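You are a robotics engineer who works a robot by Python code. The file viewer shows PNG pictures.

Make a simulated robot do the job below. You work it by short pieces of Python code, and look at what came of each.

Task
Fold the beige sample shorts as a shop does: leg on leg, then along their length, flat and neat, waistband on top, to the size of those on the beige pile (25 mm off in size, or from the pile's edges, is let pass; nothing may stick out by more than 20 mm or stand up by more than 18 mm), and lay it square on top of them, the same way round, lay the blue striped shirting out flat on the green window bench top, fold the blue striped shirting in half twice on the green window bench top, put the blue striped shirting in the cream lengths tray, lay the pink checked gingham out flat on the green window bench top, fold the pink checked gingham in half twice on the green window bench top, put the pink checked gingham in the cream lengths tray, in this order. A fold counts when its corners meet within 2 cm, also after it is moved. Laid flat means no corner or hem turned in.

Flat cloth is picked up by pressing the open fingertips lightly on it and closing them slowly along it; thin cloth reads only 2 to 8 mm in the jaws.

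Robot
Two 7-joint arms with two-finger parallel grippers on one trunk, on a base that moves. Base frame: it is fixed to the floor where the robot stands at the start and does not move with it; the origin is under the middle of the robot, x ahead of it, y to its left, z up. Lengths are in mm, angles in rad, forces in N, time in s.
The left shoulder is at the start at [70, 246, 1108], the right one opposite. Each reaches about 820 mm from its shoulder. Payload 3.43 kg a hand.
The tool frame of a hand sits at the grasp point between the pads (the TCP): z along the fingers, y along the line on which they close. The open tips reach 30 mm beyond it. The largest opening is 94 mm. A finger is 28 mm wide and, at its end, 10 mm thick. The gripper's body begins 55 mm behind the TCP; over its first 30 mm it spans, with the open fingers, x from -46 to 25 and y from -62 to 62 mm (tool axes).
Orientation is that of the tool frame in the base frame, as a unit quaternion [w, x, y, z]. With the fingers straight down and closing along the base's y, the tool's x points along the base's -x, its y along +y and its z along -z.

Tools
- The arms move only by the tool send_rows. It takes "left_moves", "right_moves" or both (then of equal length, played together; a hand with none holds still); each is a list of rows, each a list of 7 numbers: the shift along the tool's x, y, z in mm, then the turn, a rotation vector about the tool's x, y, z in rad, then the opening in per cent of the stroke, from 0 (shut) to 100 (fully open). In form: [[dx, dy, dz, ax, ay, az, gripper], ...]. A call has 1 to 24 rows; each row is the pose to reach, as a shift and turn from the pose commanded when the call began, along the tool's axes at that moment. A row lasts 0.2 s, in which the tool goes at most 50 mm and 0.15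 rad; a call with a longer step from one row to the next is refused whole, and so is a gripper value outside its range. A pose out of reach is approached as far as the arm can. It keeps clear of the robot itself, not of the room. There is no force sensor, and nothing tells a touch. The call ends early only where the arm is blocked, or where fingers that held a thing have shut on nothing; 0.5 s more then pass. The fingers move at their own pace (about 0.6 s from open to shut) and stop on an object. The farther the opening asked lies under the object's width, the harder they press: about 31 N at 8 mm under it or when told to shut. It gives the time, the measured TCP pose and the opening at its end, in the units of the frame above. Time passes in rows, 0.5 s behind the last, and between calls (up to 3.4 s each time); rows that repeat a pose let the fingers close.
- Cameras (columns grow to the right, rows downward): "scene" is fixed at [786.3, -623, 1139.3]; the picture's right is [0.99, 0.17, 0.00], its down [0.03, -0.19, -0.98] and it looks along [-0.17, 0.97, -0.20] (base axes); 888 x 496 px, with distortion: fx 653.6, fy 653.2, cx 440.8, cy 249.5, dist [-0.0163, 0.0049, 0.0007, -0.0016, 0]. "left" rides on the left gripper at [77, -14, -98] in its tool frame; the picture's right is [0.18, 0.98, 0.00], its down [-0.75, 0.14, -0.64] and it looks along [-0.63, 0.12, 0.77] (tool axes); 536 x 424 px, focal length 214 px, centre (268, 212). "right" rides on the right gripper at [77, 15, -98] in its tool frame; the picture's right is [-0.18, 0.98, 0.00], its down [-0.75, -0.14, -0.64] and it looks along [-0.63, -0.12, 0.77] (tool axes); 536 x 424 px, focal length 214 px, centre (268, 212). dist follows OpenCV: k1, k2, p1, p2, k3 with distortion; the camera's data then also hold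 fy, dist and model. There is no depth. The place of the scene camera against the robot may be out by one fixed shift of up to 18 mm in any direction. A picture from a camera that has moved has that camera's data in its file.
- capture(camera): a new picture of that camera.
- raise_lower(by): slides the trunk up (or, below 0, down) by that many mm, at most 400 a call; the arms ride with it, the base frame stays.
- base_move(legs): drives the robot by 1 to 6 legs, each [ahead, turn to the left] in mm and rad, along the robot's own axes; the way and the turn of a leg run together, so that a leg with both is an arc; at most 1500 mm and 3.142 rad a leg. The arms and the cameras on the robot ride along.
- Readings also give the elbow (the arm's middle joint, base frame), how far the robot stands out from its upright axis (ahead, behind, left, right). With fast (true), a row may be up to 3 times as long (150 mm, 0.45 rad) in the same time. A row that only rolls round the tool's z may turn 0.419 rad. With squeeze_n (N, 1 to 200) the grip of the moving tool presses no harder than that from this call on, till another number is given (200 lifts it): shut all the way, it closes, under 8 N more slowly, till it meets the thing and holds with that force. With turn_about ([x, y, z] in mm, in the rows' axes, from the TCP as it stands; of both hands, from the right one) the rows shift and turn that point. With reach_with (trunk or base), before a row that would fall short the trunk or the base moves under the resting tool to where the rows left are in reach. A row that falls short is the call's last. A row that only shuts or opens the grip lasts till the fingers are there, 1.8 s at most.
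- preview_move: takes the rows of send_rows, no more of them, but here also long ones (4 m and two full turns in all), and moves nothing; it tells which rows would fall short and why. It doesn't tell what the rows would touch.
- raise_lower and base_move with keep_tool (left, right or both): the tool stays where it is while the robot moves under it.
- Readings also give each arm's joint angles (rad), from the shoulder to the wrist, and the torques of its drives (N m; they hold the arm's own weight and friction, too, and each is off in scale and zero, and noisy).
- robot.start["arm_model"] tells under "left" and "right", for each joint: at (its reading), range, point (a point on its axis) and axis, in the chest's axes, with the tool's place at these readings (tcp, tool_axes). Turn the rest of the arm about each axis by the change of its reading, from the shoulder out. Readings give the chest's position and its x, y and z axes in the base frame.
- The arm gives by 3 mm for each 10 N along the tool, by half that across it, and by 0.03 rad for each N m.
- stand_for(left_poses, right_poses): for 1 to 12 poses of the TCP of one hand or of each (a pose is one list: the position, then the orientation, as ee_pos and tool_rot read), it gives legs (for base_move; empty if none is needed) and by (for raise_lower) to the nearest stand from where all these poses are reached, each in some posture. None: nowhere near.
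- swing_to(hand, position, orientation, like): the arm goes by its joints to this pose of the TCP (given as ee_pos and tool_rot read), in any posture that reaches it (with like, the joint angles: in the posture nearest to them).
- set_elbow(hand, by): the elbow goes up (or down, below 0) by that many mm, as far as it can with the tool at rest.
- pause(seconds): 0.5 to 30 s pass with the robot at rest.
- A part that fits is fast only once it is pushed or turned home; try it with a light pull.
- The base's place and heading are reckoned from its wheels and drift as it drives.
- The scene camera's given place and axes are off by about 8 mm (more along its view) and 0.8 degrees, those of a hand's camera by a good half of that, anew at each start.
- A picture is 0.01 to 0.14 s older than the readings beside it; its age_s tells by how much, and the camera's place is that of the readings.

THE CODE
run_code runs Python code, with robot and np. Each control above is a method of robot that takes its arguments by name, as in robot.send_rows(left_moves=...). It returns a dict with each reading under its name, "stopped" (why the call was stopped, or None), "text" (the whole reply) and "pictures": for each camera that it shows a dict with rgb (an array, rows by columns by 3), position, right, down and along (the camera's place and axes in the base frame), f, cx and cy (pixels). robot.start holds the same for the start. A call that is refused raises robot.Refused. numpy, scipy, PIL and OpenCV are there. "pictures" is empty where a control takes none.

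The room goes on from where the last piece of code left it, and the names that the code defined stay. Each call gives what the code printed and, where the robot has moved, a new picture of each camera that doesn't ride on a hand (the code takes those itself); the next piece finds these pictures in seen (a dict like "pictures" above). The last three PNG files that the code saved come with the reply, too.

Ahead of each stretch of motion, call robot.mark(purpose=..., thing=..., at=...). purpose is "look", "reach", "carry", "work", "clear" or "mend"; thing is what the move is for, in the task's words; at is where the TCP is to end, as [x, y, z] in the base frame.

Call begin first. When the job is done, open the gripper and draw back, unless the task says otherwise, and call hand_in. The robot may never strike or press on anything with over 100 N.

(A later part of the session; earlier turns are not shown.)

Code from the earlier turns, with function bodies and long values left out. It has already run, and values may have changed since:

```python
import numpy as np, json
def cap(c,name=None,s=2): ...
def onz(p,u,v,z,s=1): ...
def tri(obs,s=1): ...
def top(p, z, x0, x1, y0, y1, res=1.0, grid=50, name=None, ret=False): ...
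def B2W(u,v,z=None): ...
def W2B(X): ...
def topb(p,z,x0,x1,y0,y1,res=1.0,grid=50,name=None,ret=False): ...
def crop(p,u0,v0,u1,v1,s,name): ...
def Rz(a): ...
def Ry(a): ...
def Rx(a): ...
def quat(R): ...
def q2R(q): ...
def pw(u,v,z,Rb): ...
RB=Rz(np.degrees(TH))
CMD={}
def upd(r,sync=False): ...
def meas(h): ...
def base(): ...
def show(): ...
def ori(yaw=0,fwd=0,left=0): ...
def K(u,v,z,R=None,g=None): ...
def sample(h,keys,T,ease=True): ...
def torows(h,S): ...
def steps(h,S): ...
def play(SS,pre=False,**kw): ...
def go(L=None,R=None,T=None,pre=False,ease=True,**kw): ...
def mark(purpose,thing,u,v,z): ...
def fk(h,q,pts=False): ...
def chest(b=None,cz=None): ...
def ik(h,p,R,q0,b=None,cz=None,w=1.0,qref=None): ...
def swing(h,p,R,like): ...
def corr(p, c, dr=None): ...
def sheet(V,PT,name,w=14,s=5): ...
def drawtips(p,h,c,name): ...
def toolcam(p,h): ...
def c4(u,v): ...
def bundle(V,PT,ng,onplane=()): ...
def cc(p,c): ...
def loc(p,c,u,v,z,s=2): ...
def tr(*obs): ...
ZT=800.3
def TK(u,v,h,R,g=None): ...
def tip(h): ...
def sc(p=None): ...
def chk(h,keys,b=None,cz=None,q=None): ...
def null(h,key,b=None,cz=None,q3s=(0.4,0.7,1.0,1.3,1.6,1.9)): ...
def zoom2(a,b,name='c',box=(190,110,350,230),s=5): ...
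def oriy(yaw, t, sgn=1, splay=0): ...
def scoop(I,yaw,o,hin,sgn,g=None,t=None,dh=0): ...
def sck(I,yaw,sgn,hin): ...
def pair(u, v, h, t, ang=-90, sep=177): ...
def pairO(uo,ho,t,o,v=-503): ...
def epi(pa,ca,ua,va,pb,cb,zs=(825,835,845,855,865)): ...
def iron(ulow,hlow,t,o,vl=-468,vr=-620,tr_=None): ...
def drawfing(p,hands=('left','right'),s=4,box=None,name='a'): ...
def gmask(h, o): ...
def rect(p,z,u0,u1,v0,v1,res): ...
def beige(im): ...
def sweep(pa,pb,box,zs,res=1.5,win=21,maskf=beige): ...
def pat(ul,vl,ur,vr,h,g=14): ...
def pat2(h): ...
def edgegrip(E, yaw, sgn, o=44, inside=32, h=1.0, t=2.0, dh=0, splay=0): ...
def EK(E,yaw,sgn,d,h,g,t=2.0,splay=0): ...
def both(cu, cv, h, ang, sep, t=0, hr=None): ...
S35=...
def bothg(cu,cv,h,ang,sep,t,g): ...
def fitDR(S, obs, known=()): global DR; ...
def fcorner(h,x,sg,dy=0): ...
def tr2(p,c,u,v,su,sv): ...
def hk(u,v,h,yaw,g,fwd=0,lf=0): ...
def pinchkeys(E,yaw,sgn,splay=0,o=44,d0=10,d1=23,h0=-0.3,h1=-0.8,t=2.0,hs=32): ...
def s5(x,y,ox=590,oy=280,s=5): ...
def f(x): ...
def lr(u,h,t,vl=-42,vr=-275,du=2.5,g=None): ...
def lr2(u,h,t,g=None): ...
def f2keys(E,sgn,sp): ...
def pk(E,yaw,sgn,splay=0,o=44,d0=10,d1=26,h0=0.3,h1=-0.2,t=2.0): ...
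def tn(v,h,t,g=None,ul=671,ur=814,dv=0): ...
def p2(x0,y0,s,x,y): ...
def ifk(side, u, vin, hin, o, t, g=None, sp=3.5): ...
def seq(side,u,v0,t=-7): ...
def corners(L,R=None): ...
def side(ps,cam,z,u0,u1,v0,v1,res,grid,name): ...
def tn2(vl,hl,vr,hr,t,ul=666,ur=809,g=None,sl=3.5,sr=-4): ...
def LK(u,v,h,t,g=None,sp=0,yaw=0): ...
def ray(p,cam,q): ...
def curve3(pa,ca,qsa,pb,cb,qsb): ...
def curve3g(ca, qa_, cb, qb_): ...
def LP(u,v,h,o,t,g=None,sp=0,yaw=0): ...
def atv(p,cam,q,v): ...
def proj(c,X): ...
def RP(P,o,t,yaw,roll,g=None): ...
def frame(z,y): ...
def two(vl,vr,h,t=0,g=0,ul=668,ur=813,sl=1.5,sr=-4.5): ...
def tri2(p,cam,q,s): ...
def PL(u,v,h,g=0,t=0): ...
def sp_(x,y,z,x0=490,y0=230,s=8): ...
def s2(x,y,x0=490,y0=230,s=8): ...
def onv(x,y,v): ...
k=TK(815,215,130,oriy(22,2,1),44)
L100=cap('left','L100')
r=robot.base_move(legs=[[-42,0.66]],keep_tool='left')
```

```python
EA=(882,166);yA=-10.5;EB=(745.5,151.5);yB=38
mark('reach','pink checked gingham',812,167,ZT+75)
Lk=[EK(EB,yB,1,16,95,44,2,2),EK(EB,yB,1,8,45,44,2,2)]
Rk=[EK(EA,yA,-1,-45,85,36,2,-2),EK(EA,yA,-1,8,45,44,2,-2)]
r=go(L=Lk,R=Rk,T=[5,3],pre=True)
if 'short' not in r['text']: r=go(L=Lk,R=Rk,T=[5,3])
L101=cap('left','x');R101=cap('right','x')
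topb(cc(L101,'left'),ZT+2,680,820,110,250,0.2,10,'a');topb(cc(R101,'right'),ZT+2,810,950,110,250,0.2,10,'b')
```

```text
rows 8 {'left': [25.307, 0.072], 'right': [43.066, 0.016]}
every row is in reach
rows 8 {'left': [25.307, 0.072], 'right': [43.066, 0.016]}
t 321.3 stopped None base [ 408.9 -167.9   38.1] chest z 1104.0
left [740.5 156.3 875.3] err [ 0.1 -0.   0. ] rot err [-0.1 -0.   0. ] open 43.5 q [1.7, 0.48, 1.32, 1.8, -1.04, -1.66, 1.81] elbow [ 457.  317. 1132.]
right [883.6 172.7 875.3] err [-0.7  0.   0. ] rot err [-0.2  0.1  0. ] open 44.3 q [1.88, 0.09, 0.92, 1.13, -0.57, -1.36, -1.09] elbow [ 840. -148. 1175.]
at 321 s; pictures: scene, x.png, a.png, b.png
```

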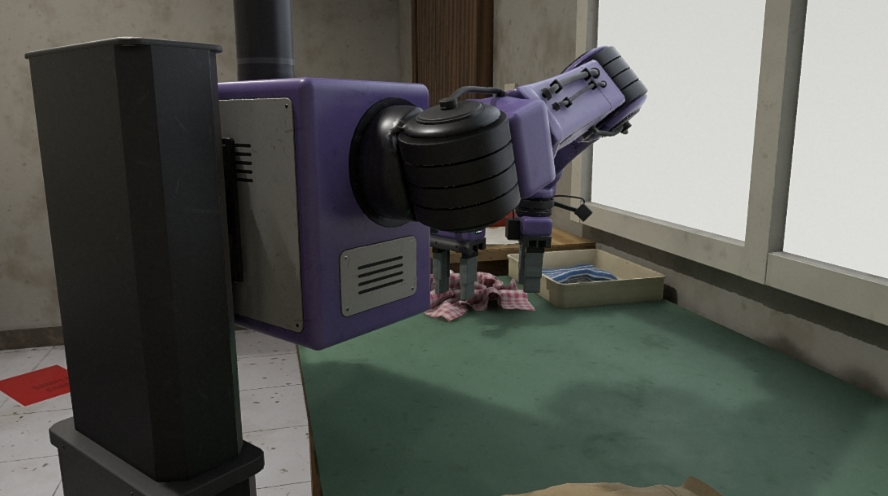

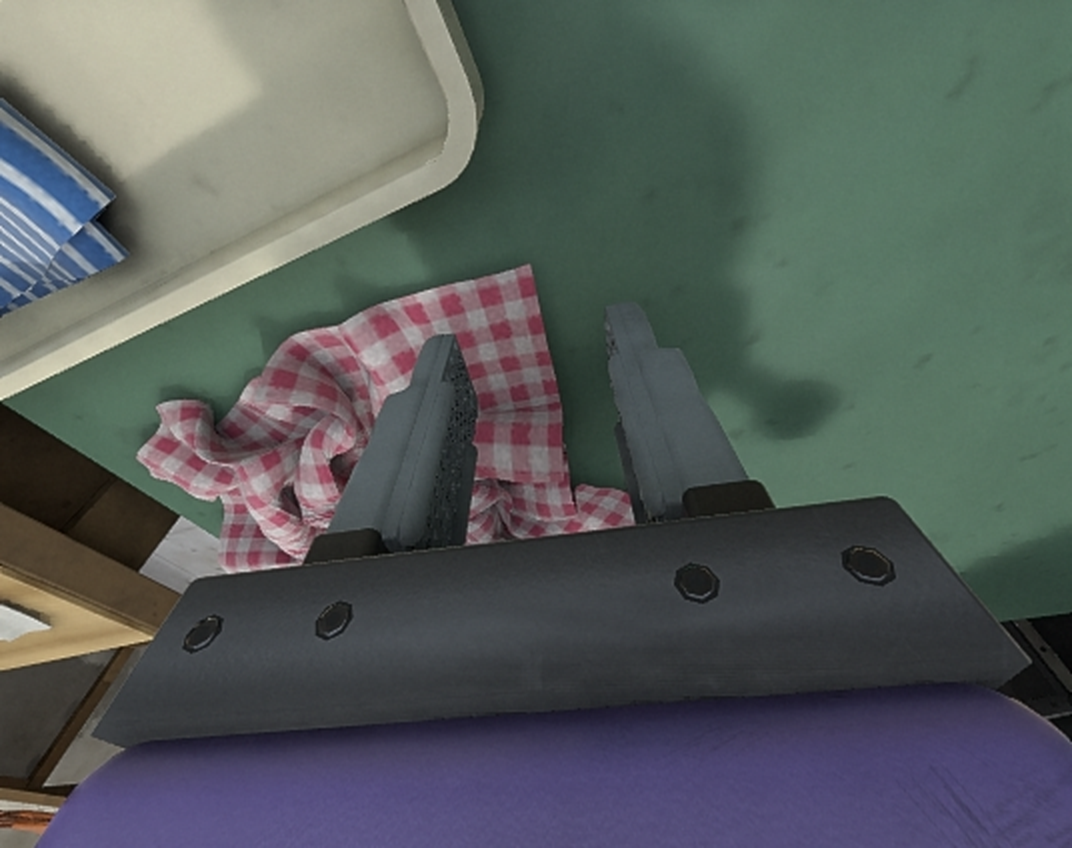

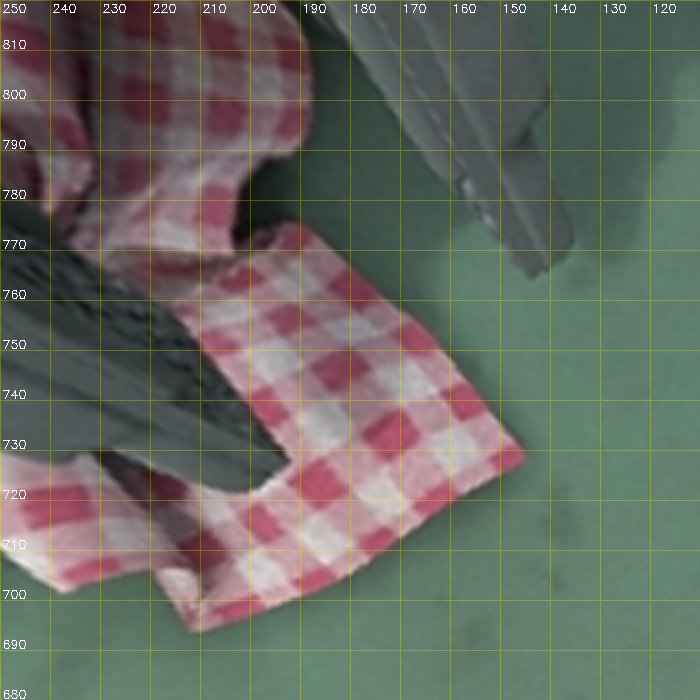

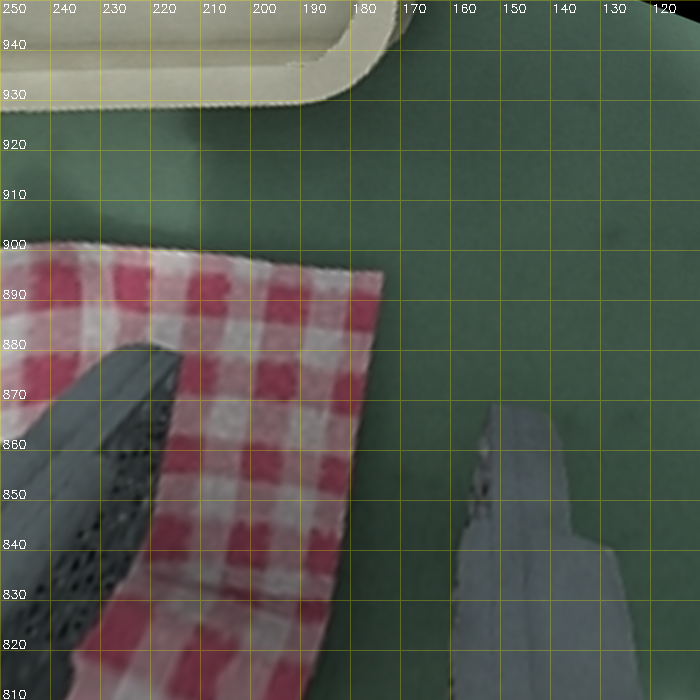

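```python
EA=(879.7,176);yA=-9;EB=(741,155.5);yB=39
mark('reach','pink checked gingham',805,186,ZT+30)
Lk=pk(EB,yB,1,d0=9,d1=23,h0=-0.3,h1=-0.8);Rk=pk(EA,yA,-1,d0=9,d1=23,h0=-0.3,h1=-0.8)
T=[3,2,1,6,1]
r=go(L=Lk,R=Rk,T=T,ease=False,pre=True)
if 'short' not in r['text']: r=go(L=Lk,R=Rk,T=T,ease=False)
L102=cap('left','L102');R102=cap('right','R102')
```

```text
rows 13 {'left': [12.541, 0.013], 'right': [12.929, 0.014]}
every row is in reach
rows 13 {'left': [12.541, 0.013], 'right': [12.929, 0.014]}
t 324.4 stopped None base [ 408.9 -167.9   38.1] chest z 1103.7
left [726.8 172.2 831.4] err [-0.4 -0.3  1.1] rot err [-0.1 -0.4 -0.1] open 1.9 q [1.62, 0.53, 1.29, 1.8, -1.13, -1.6, 1.76] elbow [ 447.  325. 1108.]
right [882.8 196.9 831.5] err [-0.4 -0.8  1.2] rot err [-0.   0.1  0.3] open 2.2 q [1.76, -0.04, 0.9, 0.95, -0.61, -1.33, -1.15] elbow [ 823. -118. 1139.]
at 324 s; pictures: scene, L102.png, R102.png
```

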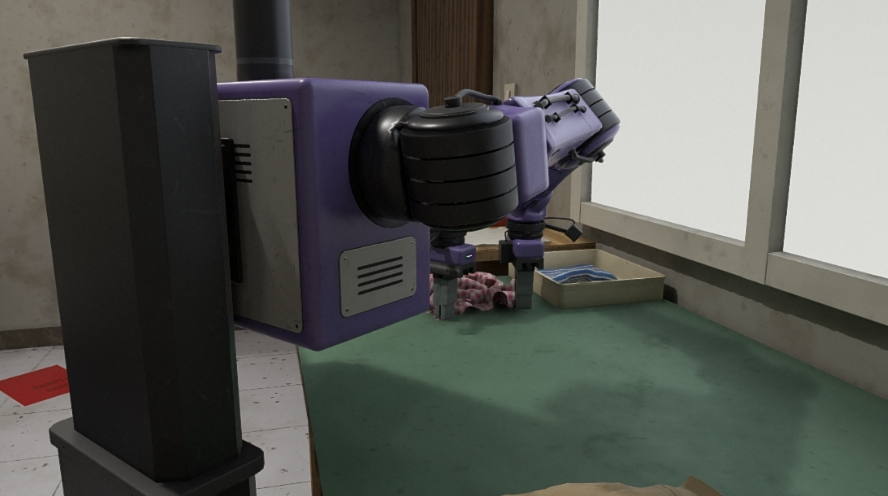

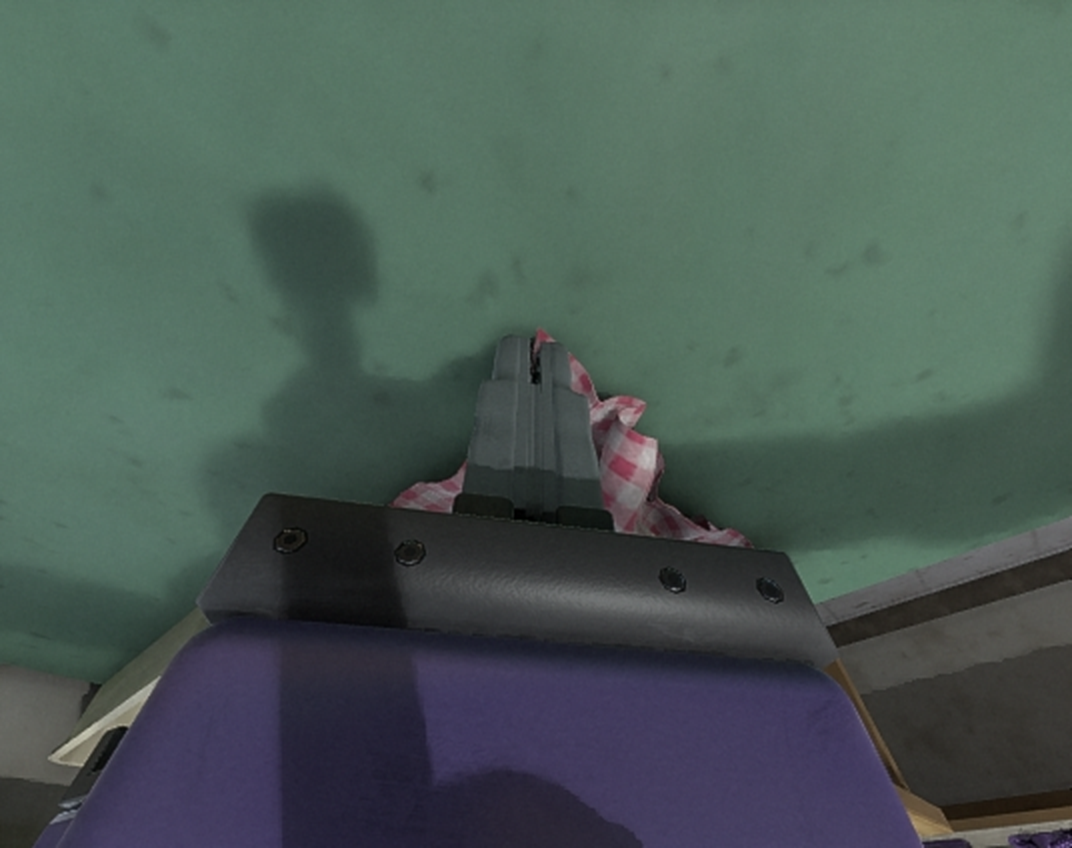

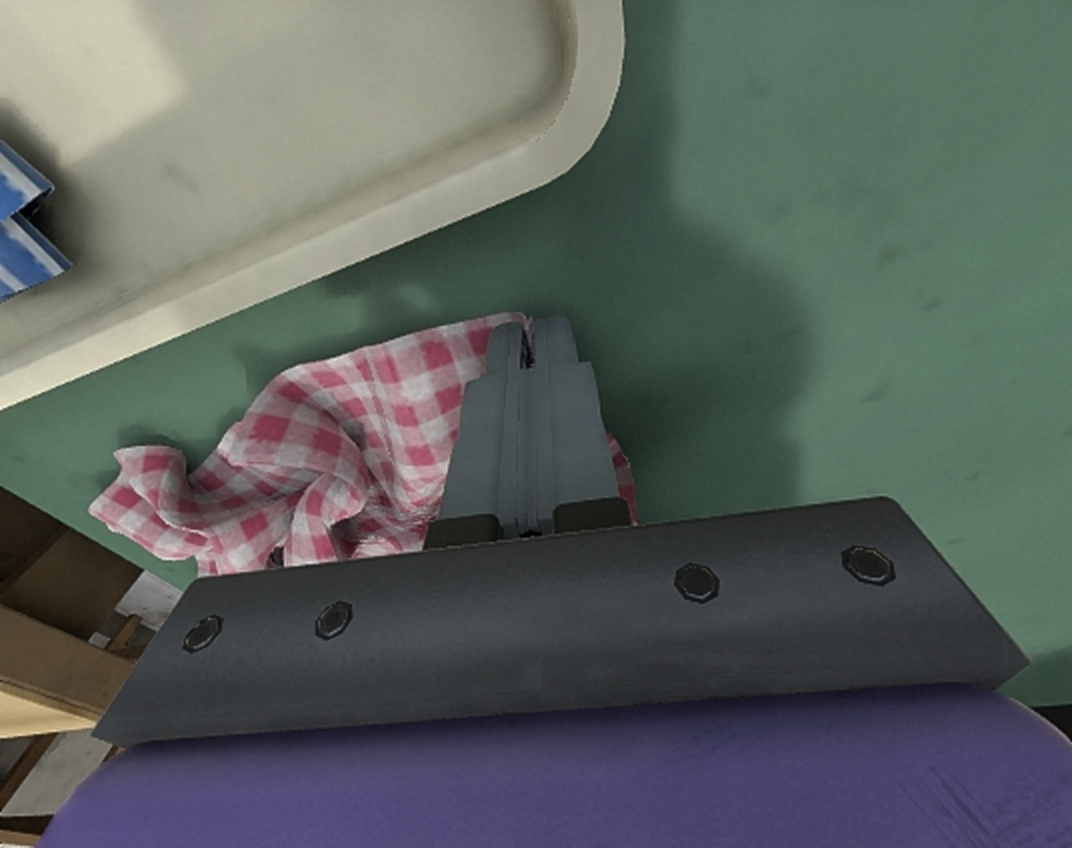

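```python
mark('carry','pink checked gingham',795,135,ZT+430)
k0=(TK(723,178,55,oriy(25,3,1),0),TK(881,186,55,oriy(-11,3,-1),0))
ks=[k0,both(797,172,160,-18,172,10),both(790,145,290,-42,190,19),both(797,136,400,-52,205,25)]
Lk=[k[0] for k in ks];Rk=[k[1] for k in ks];T=[3,6,5,4]
r=go(L=Lk,R=Rk,T=T,pre=True)
if 'short' not in r['text']: r=go(L=Lk,R=Rk,T=T)
L103=cap('left','L103');R103=cap('right','R103');S103=cap('scene','S103')
```

```text
rows 18 {'left': [32.615, 0.139], 'right': [33.301, 0.106]}
every row is in reach
rows 18 {'left': [32.615, 0.139], 'right': [33.301, 0.106]}
t 328.5 stopped None base [ 408.8 -167.8   38.1] chest z 1104.5
left [ 723.7  209.  1227.7] err [-0.2  0.   0.2] rot err [-0.1  0.1 -0.1] open 1.9 q [2.11, 0.58, 1.8, 1.66, -0.58, -2.34, 0.41] elbow [ 402.  306. 1243.]
right [ 849.4   47.2 1228.4] err [-0.7 -0.3  0.9] rot err [ 0.1 -0.2  0. ] open 2.2 q [2.74, 0.47, 1.03, 1.66, -0.43, -1.67, -0.11] elbow [ 778. -334. 1347.]
at 330 s; pictures: scene, L103.png, R103.png, S103.png
```

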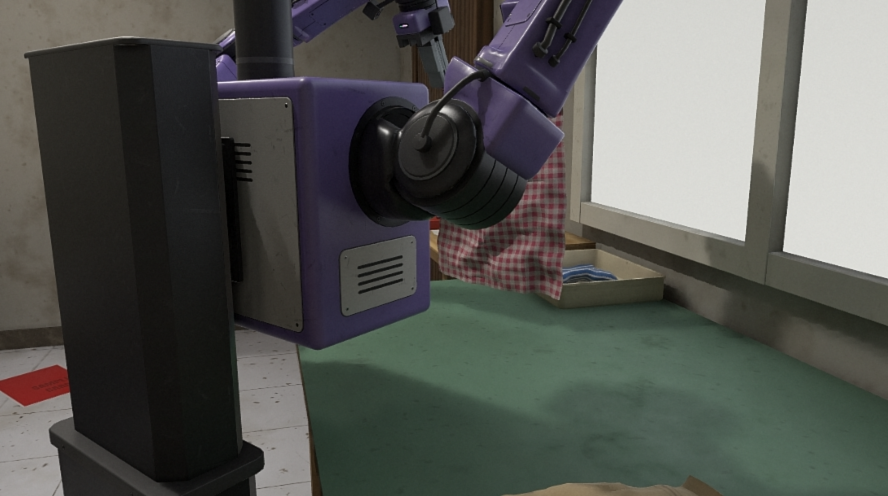

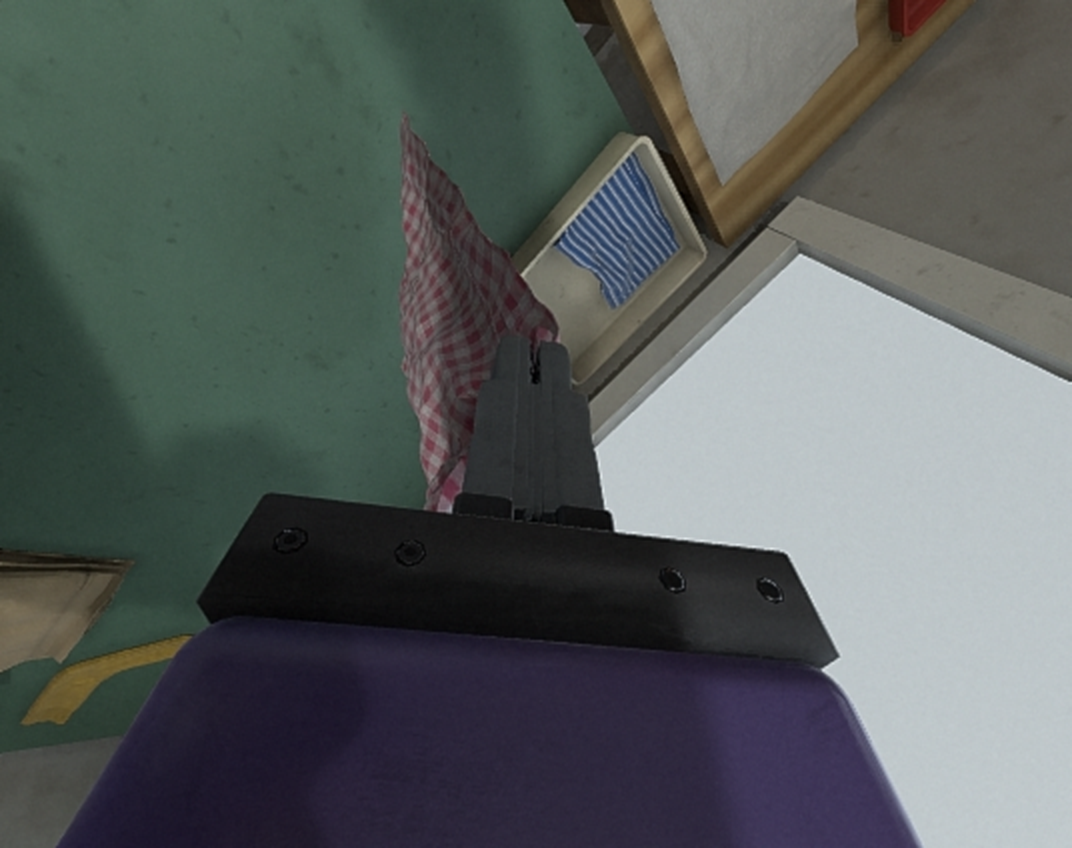

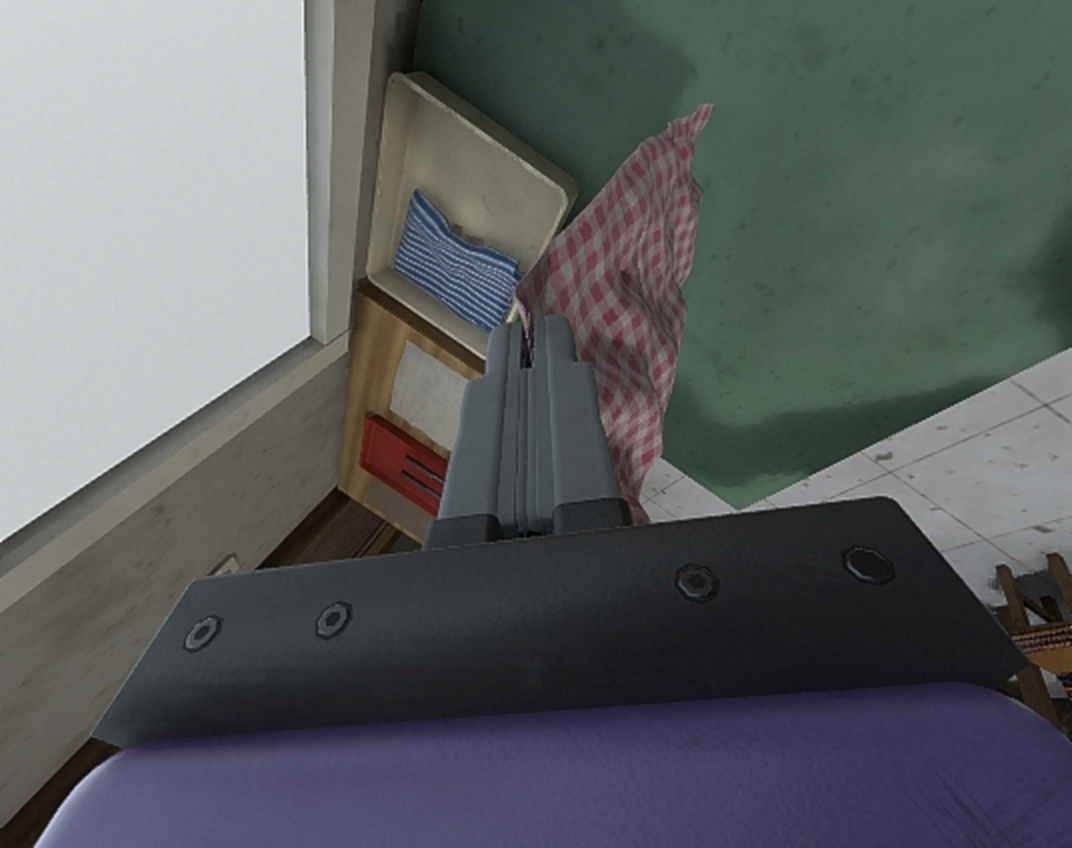

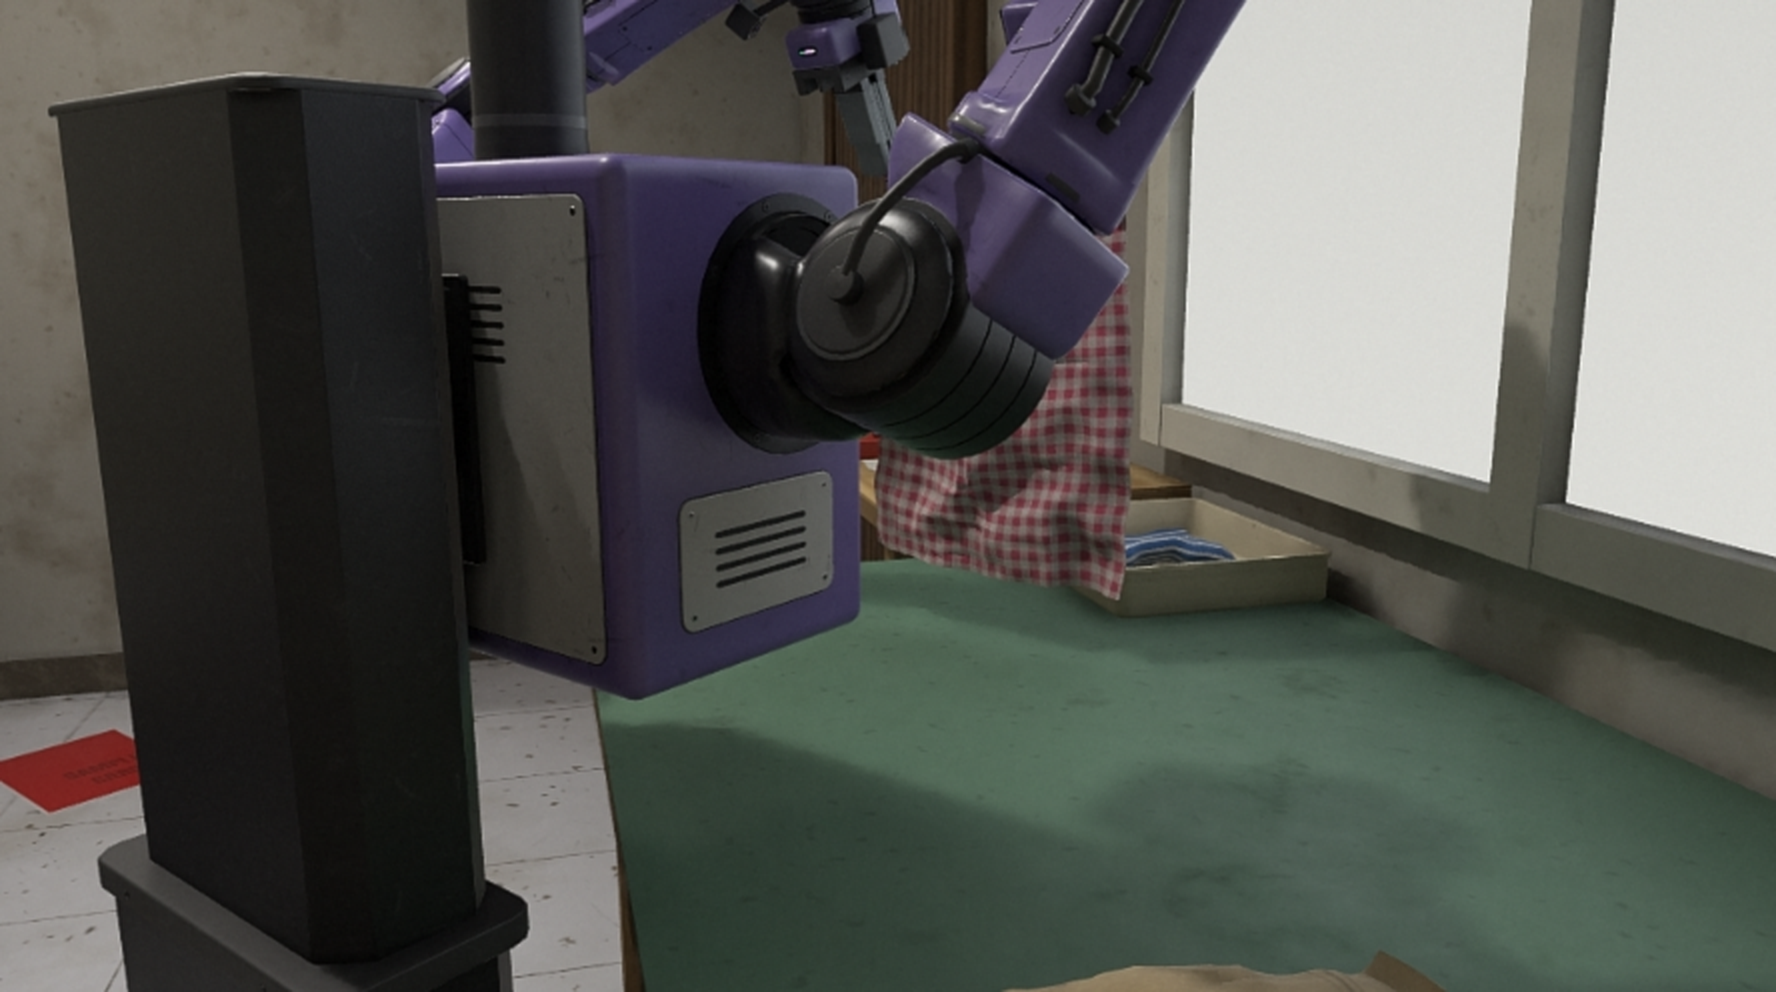

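```python
a=tr2(L103,'left',405,113,440,274);b=tr2(R103,'right',712,104,559.5,300);print(a,b,np.linalg.norm(a[0]-b[0]))
print(tip('left'),tip('right'))
crop(S103,420,190,580,310,10,'a')
```

```text
(array([739.4, 257.9, 859.5]), [2.1, 2.1]) (array([876.8,  34.7, 860.3]), [7.0, 7.0]) 262.1023464221562
[733.7 216.7 400.2] [859.5  55.  401. ]
at 330 s; pictures: a.png
```

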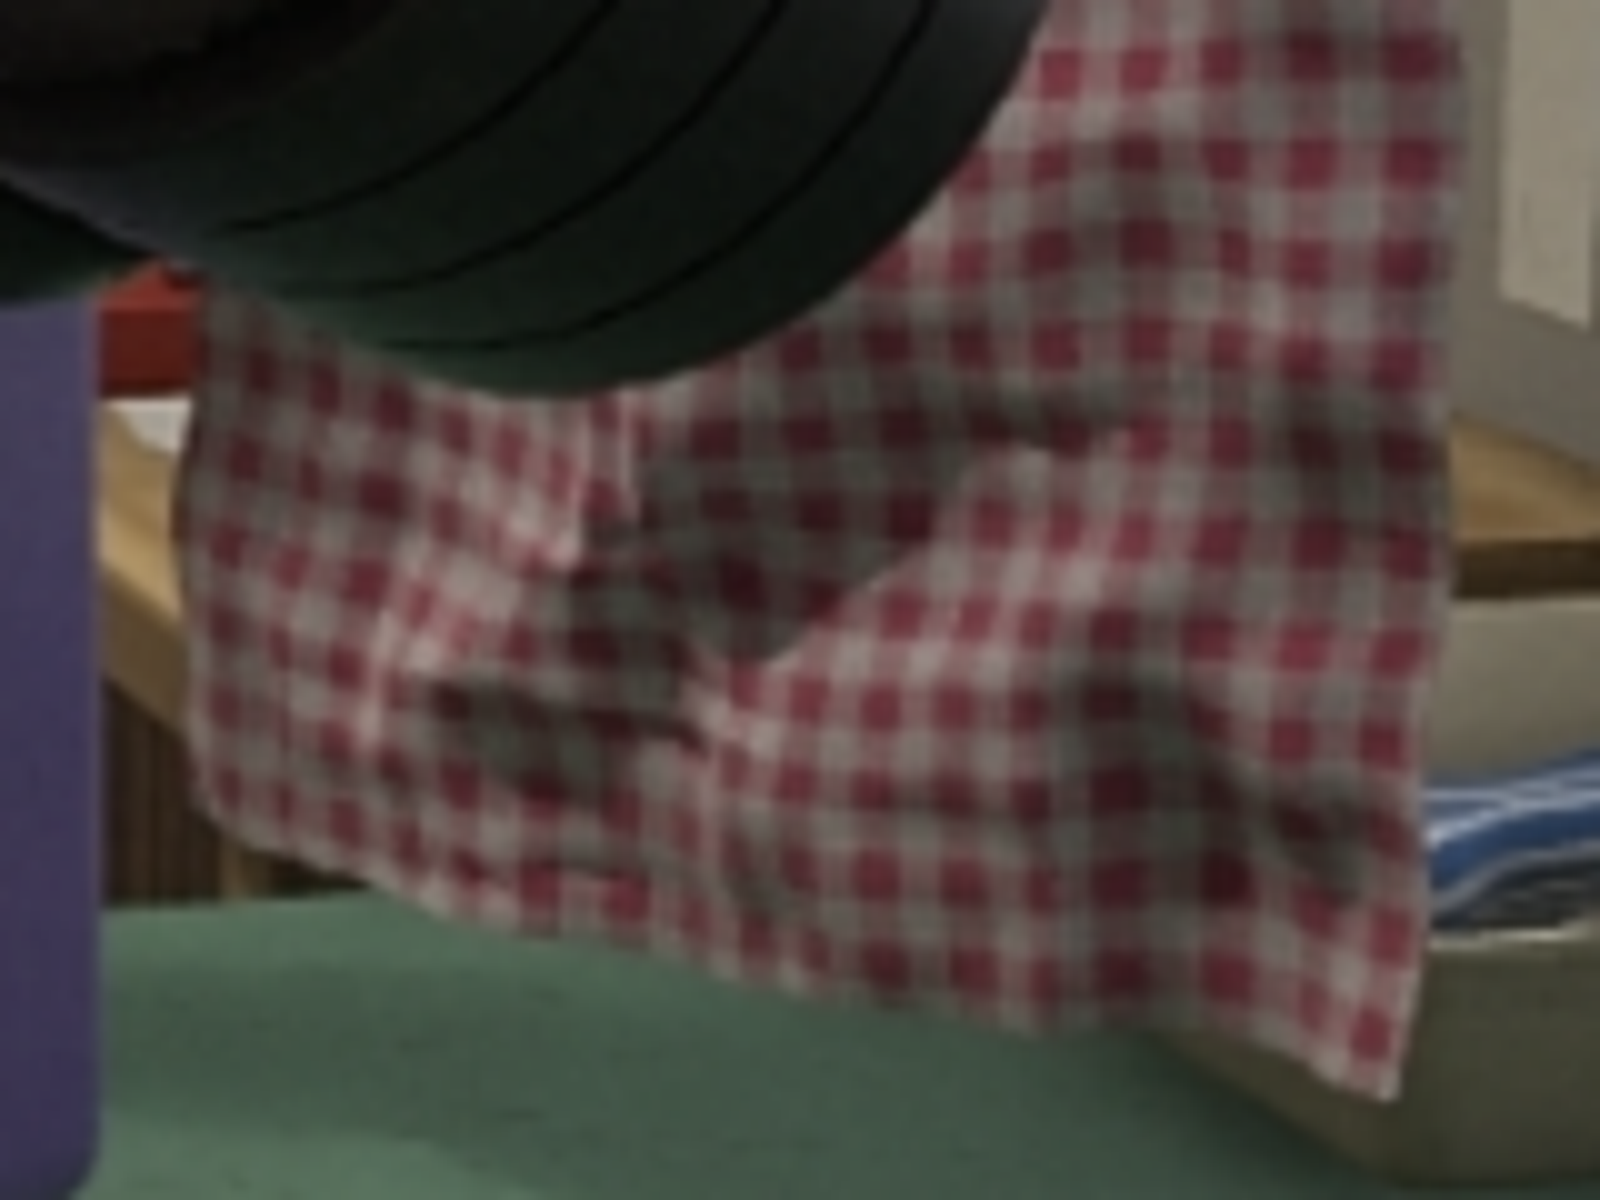

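```python
mark('carry','pink checked gingham',1035,-180,ZT+405)
r=robot.base_move(legs=[[-64,-0.665]]);upd(r,True);print(r['stopped']);CMD['left'][2]=0.;CMD['right'][2]=0.;show()
k=both(1052,-180,378,-90,236,30)
r=go(L=[k[0]],R=[k[1]],T=[8],pre=True)
if 'short' not in r['text']: r=go(L=[k[0]],R=[k[1]],T=[8])
L104=cap('left','L104');R104=cap('right','R104');S104=cap('scene','S104')
```

```text
None
t 332.4 stopped None base [ 3.548e+02 -1.934e+02 -3.000e-01] chest z 1104.5
left [ 834.2  -87.6 1227.9] err [0. 0. 0.] rot err [0. 0. 0.] open 1.9 q [2.11, 0.58, 1.8, 1.67, -0.58, -2.34, 0.41] elbow [ 641.  188. 1243.]
right [ 832.8 -293.5 1227.8] err [0. 0. 0.] rot err [0. 0. 0.] open 2.2 q [2.74, 0.47, 1.03, 1.66, -0.44, -1.67, -0.12] elbow [ 541. -548. 1347.]
rows 8 {'left': [32.067, 0.014], 'right': [32.045, 0.013]}
every row is in reach
rows 8 {'left': [32.067, 0.014], 'right': [32.045, 0.013]}
t 335.0 stopped None base [ 3.548e+02 -1.934e+02 -3.000e-01] chest z 1104.4
left [1036.3  -62.1 1204.5] err [-0.7 -0.1  0.2] rot err [-0.1 -0.2 -0.2] open 1.9 q [1.87, 0.23, 1.97, 0.86, -1.27, -2.06, -0.31] elbow [ 696.   93. 1199.]
right [1036.4 -297.9 1204.2] err [-0.6  0.1 -0.1] rot err [-0.1 -0.1 -0. ] open 2.2 q [2.27, 0.12, 1.01, 0.78, -0.58, -1.58, -0.55] elbow [ 654. -448. 1279.]
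at 337 s; pictures: scene, L104.png, R104.png, S104.png
```

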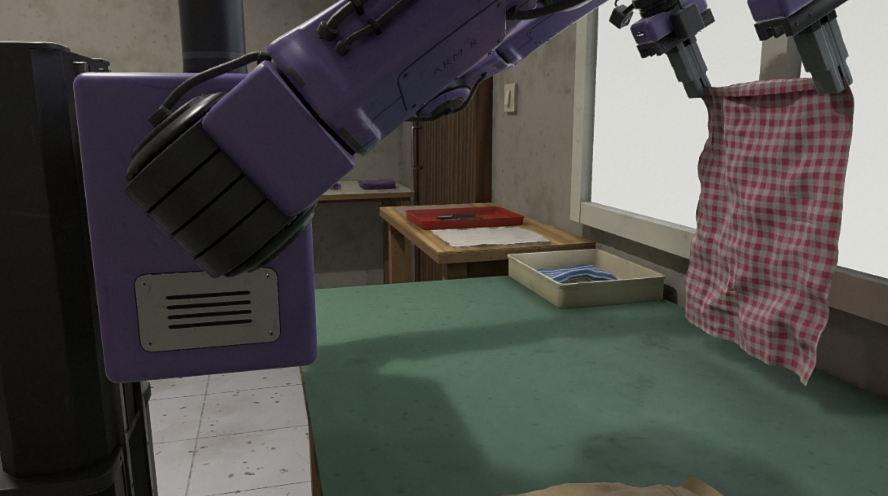

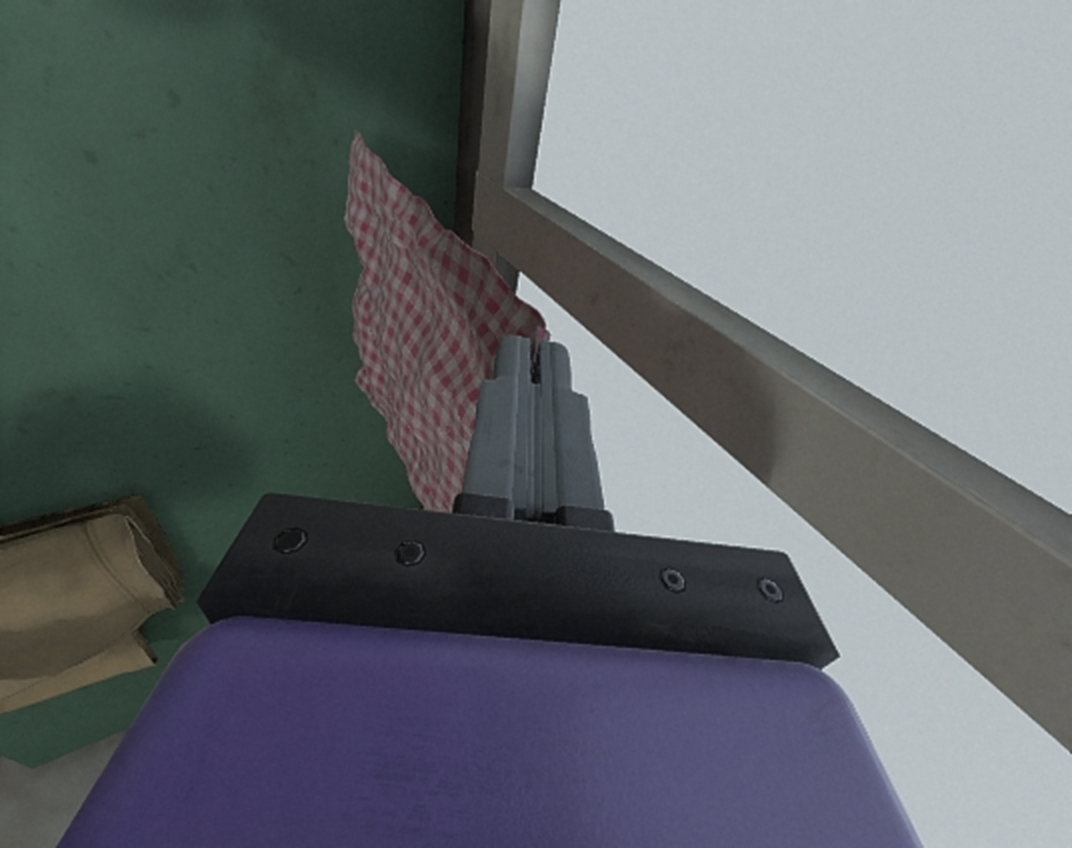

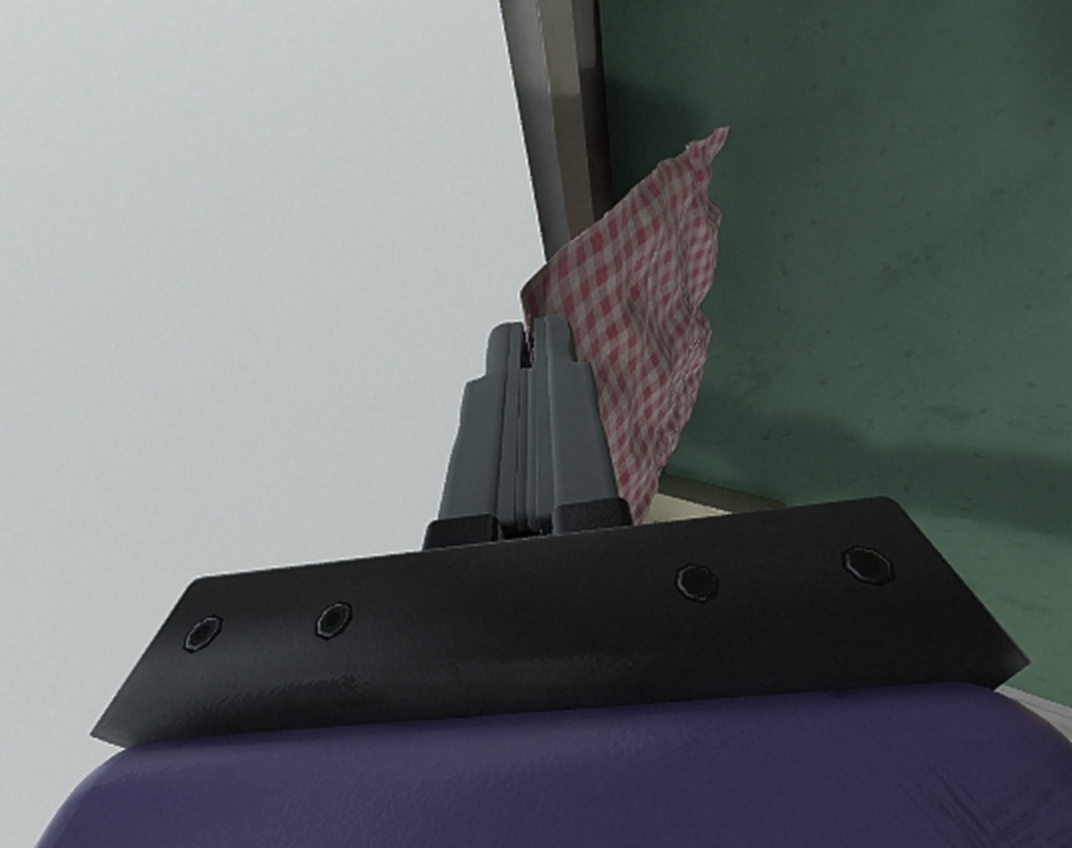

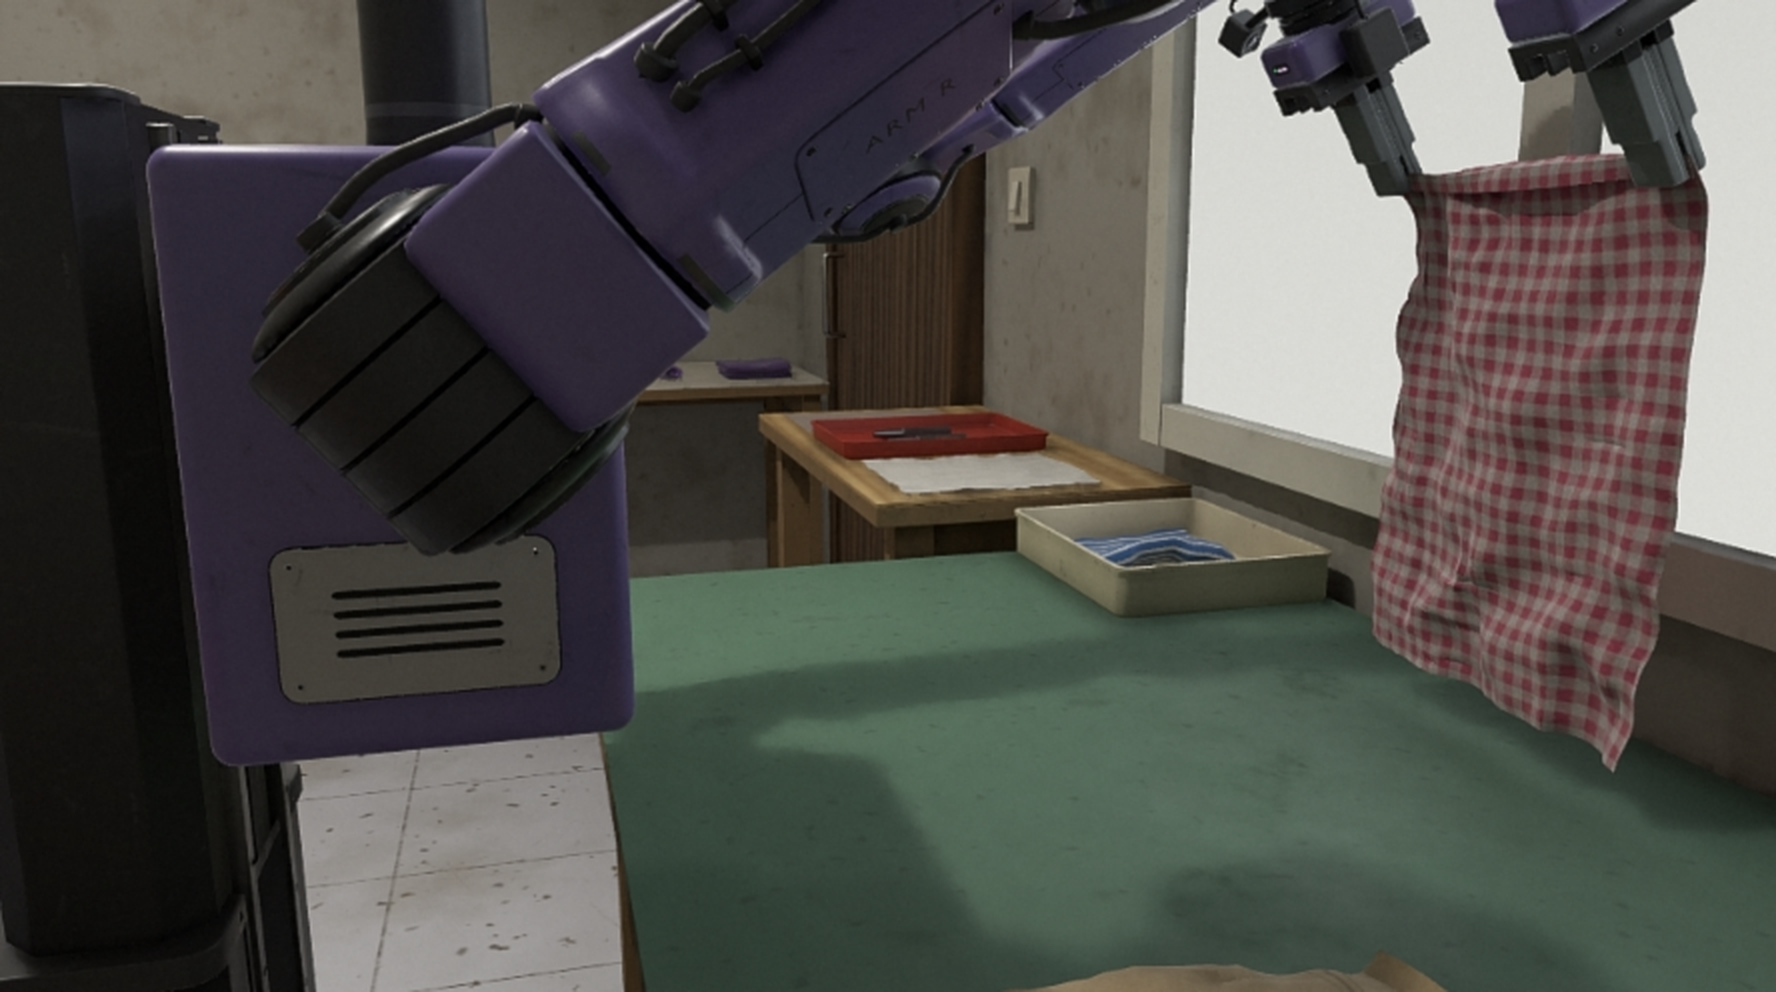

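```python
crop(S104,670,50,870,150,8,'a');crop(S35,640,30,880,150,7,'b')
```

```text
at 337 s; pictures: a.png, b.png
```

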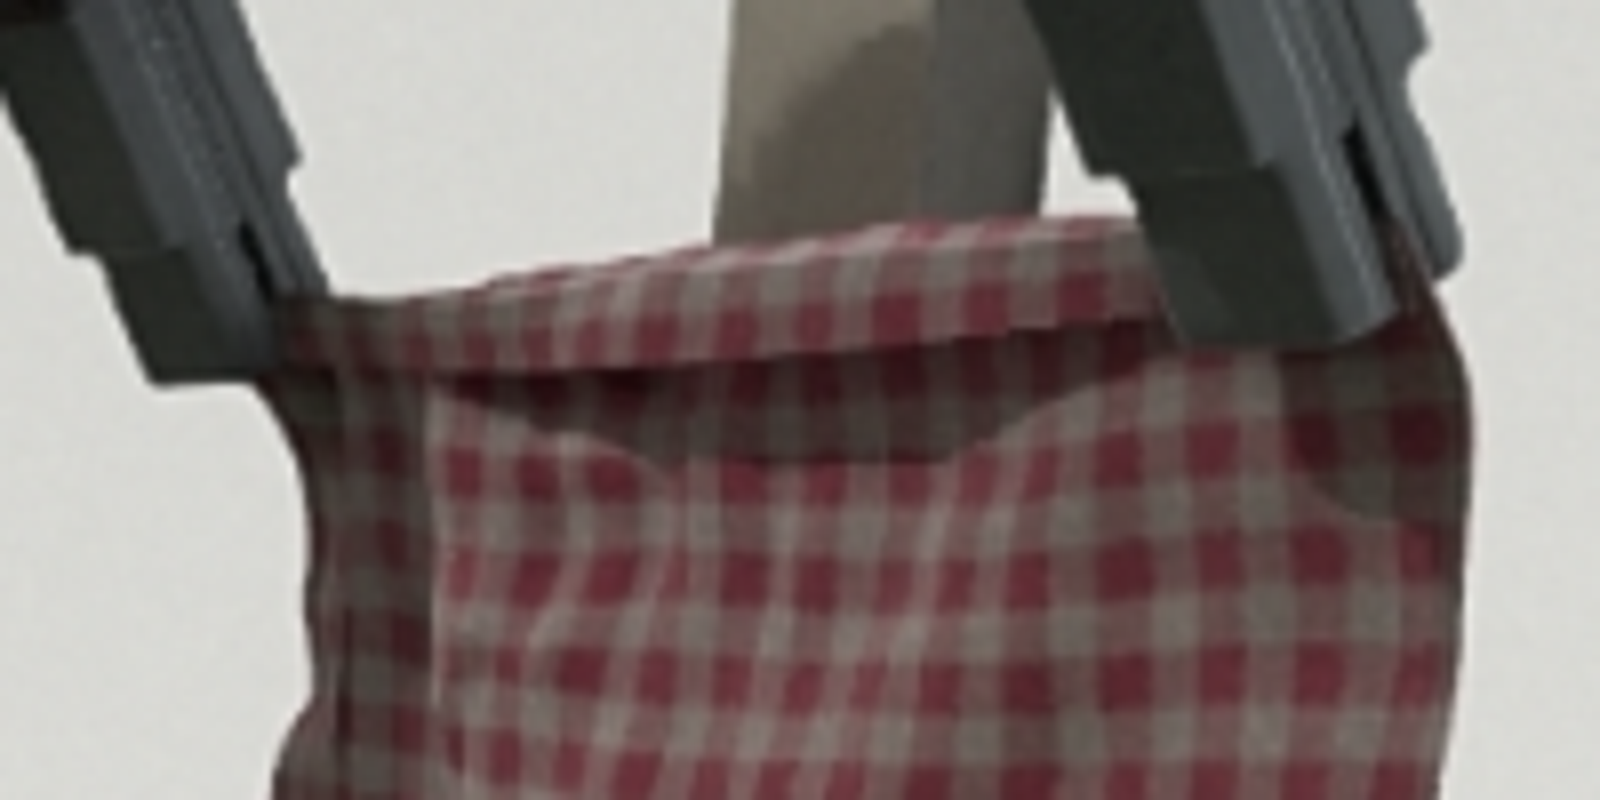

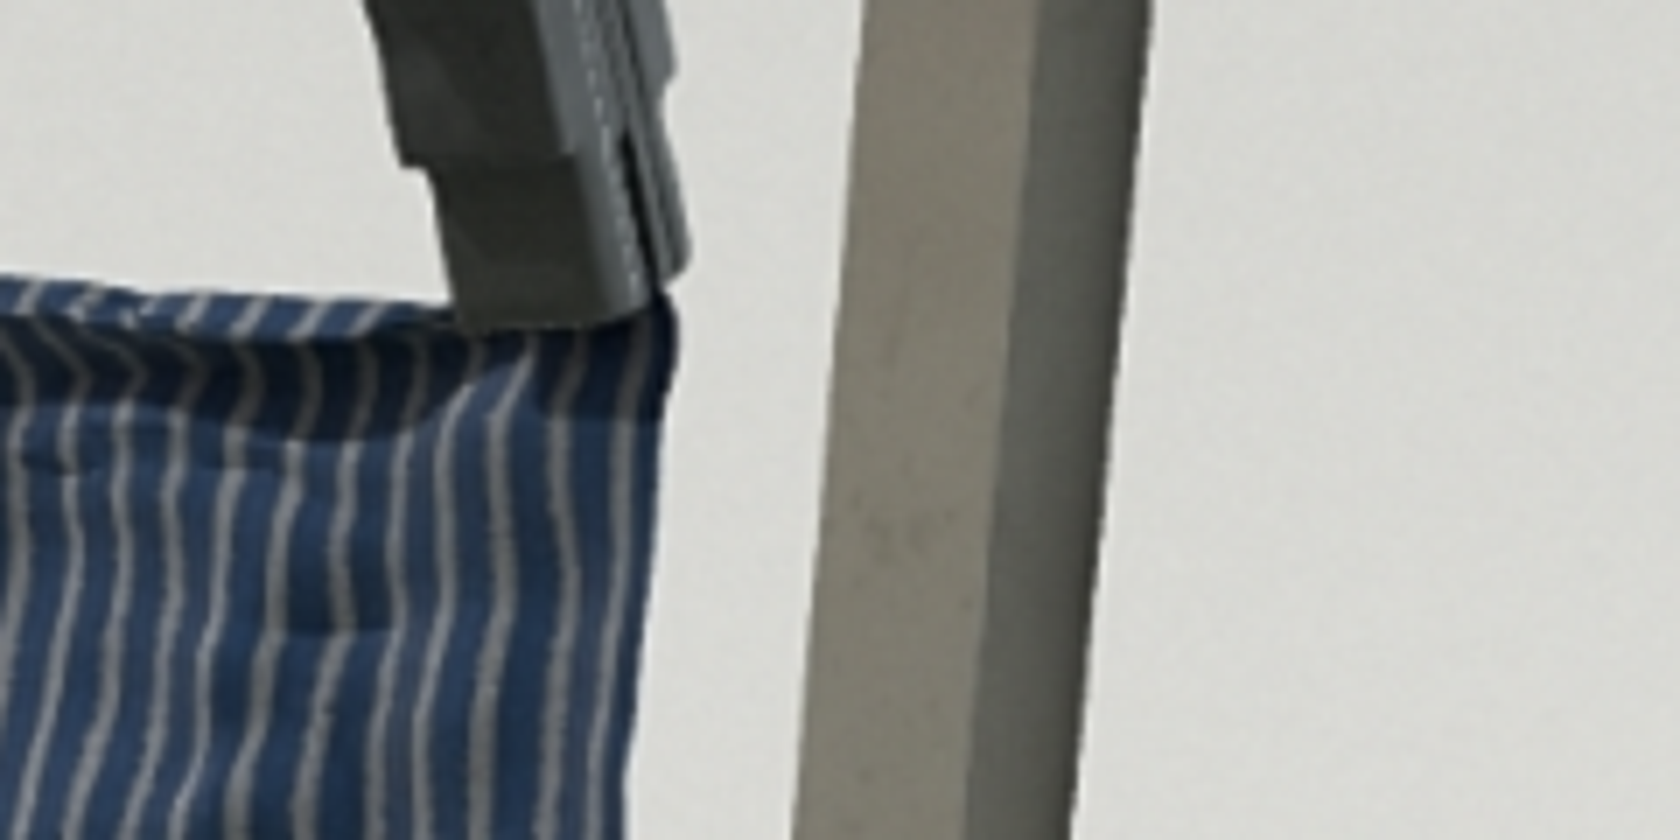

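```python
mark('work','pink checked gingham',690,-180,ZT+68)
ks=[both(1040,-180,346,-90,236,28),both(975,-180,292,-90,236,25),both(860,-180,185,-90,236,18),both(755,-180,85,-90,236,12),both(695,-180,38,-90,236,9)]
Lk=[k[0] for k in ks];Rk=[k[1] for k in ks];T=[2,3,5,5,4]
r=go(L=Lk,R=Rk,T=T,pre=True)
if 'short' not in r['text']: r=go(L=Lk,R=Rk,T=T)
L105=cap('left','L105');R105=cap('right','R105');S105=cap('scene','x');crop(S105,380,290,800,460,4,'S105')
```

```text
rows 19 {'left': [31.454, 0.026], 'right': [31.454, 0.026]}
every row is in reach
rows 19 {'left': [31.454, 0.026], 'right': [31.454, 0.026]}
t 340.9 stopped None base [ 3.548e+02 -1.934e+02 -3.000e-01] chest z 1104.7
left [690.4 -61.5 868. ] err [0.1 0.5 0.1] rot err [ 0.1 -0.2 -0.2] open 1.9 q [1.32, 0.94, 1.61, 2.46, -1.33, -1.92, 0.56] elbow [ 613.  271. 1058.]
right [ 690.2 -297.8  868.2] err [-0.1  0.2  0.3] rot err [ 0.3 -0.1  0.1] open 2.2 q [2.39, 0.41, 0.72, 2.41, -1.26, -0.91, 0.37] elbow [ 624. -538. 1289.]
at 341 s; pictures: scene, R105.png, x.png, S105.png
```

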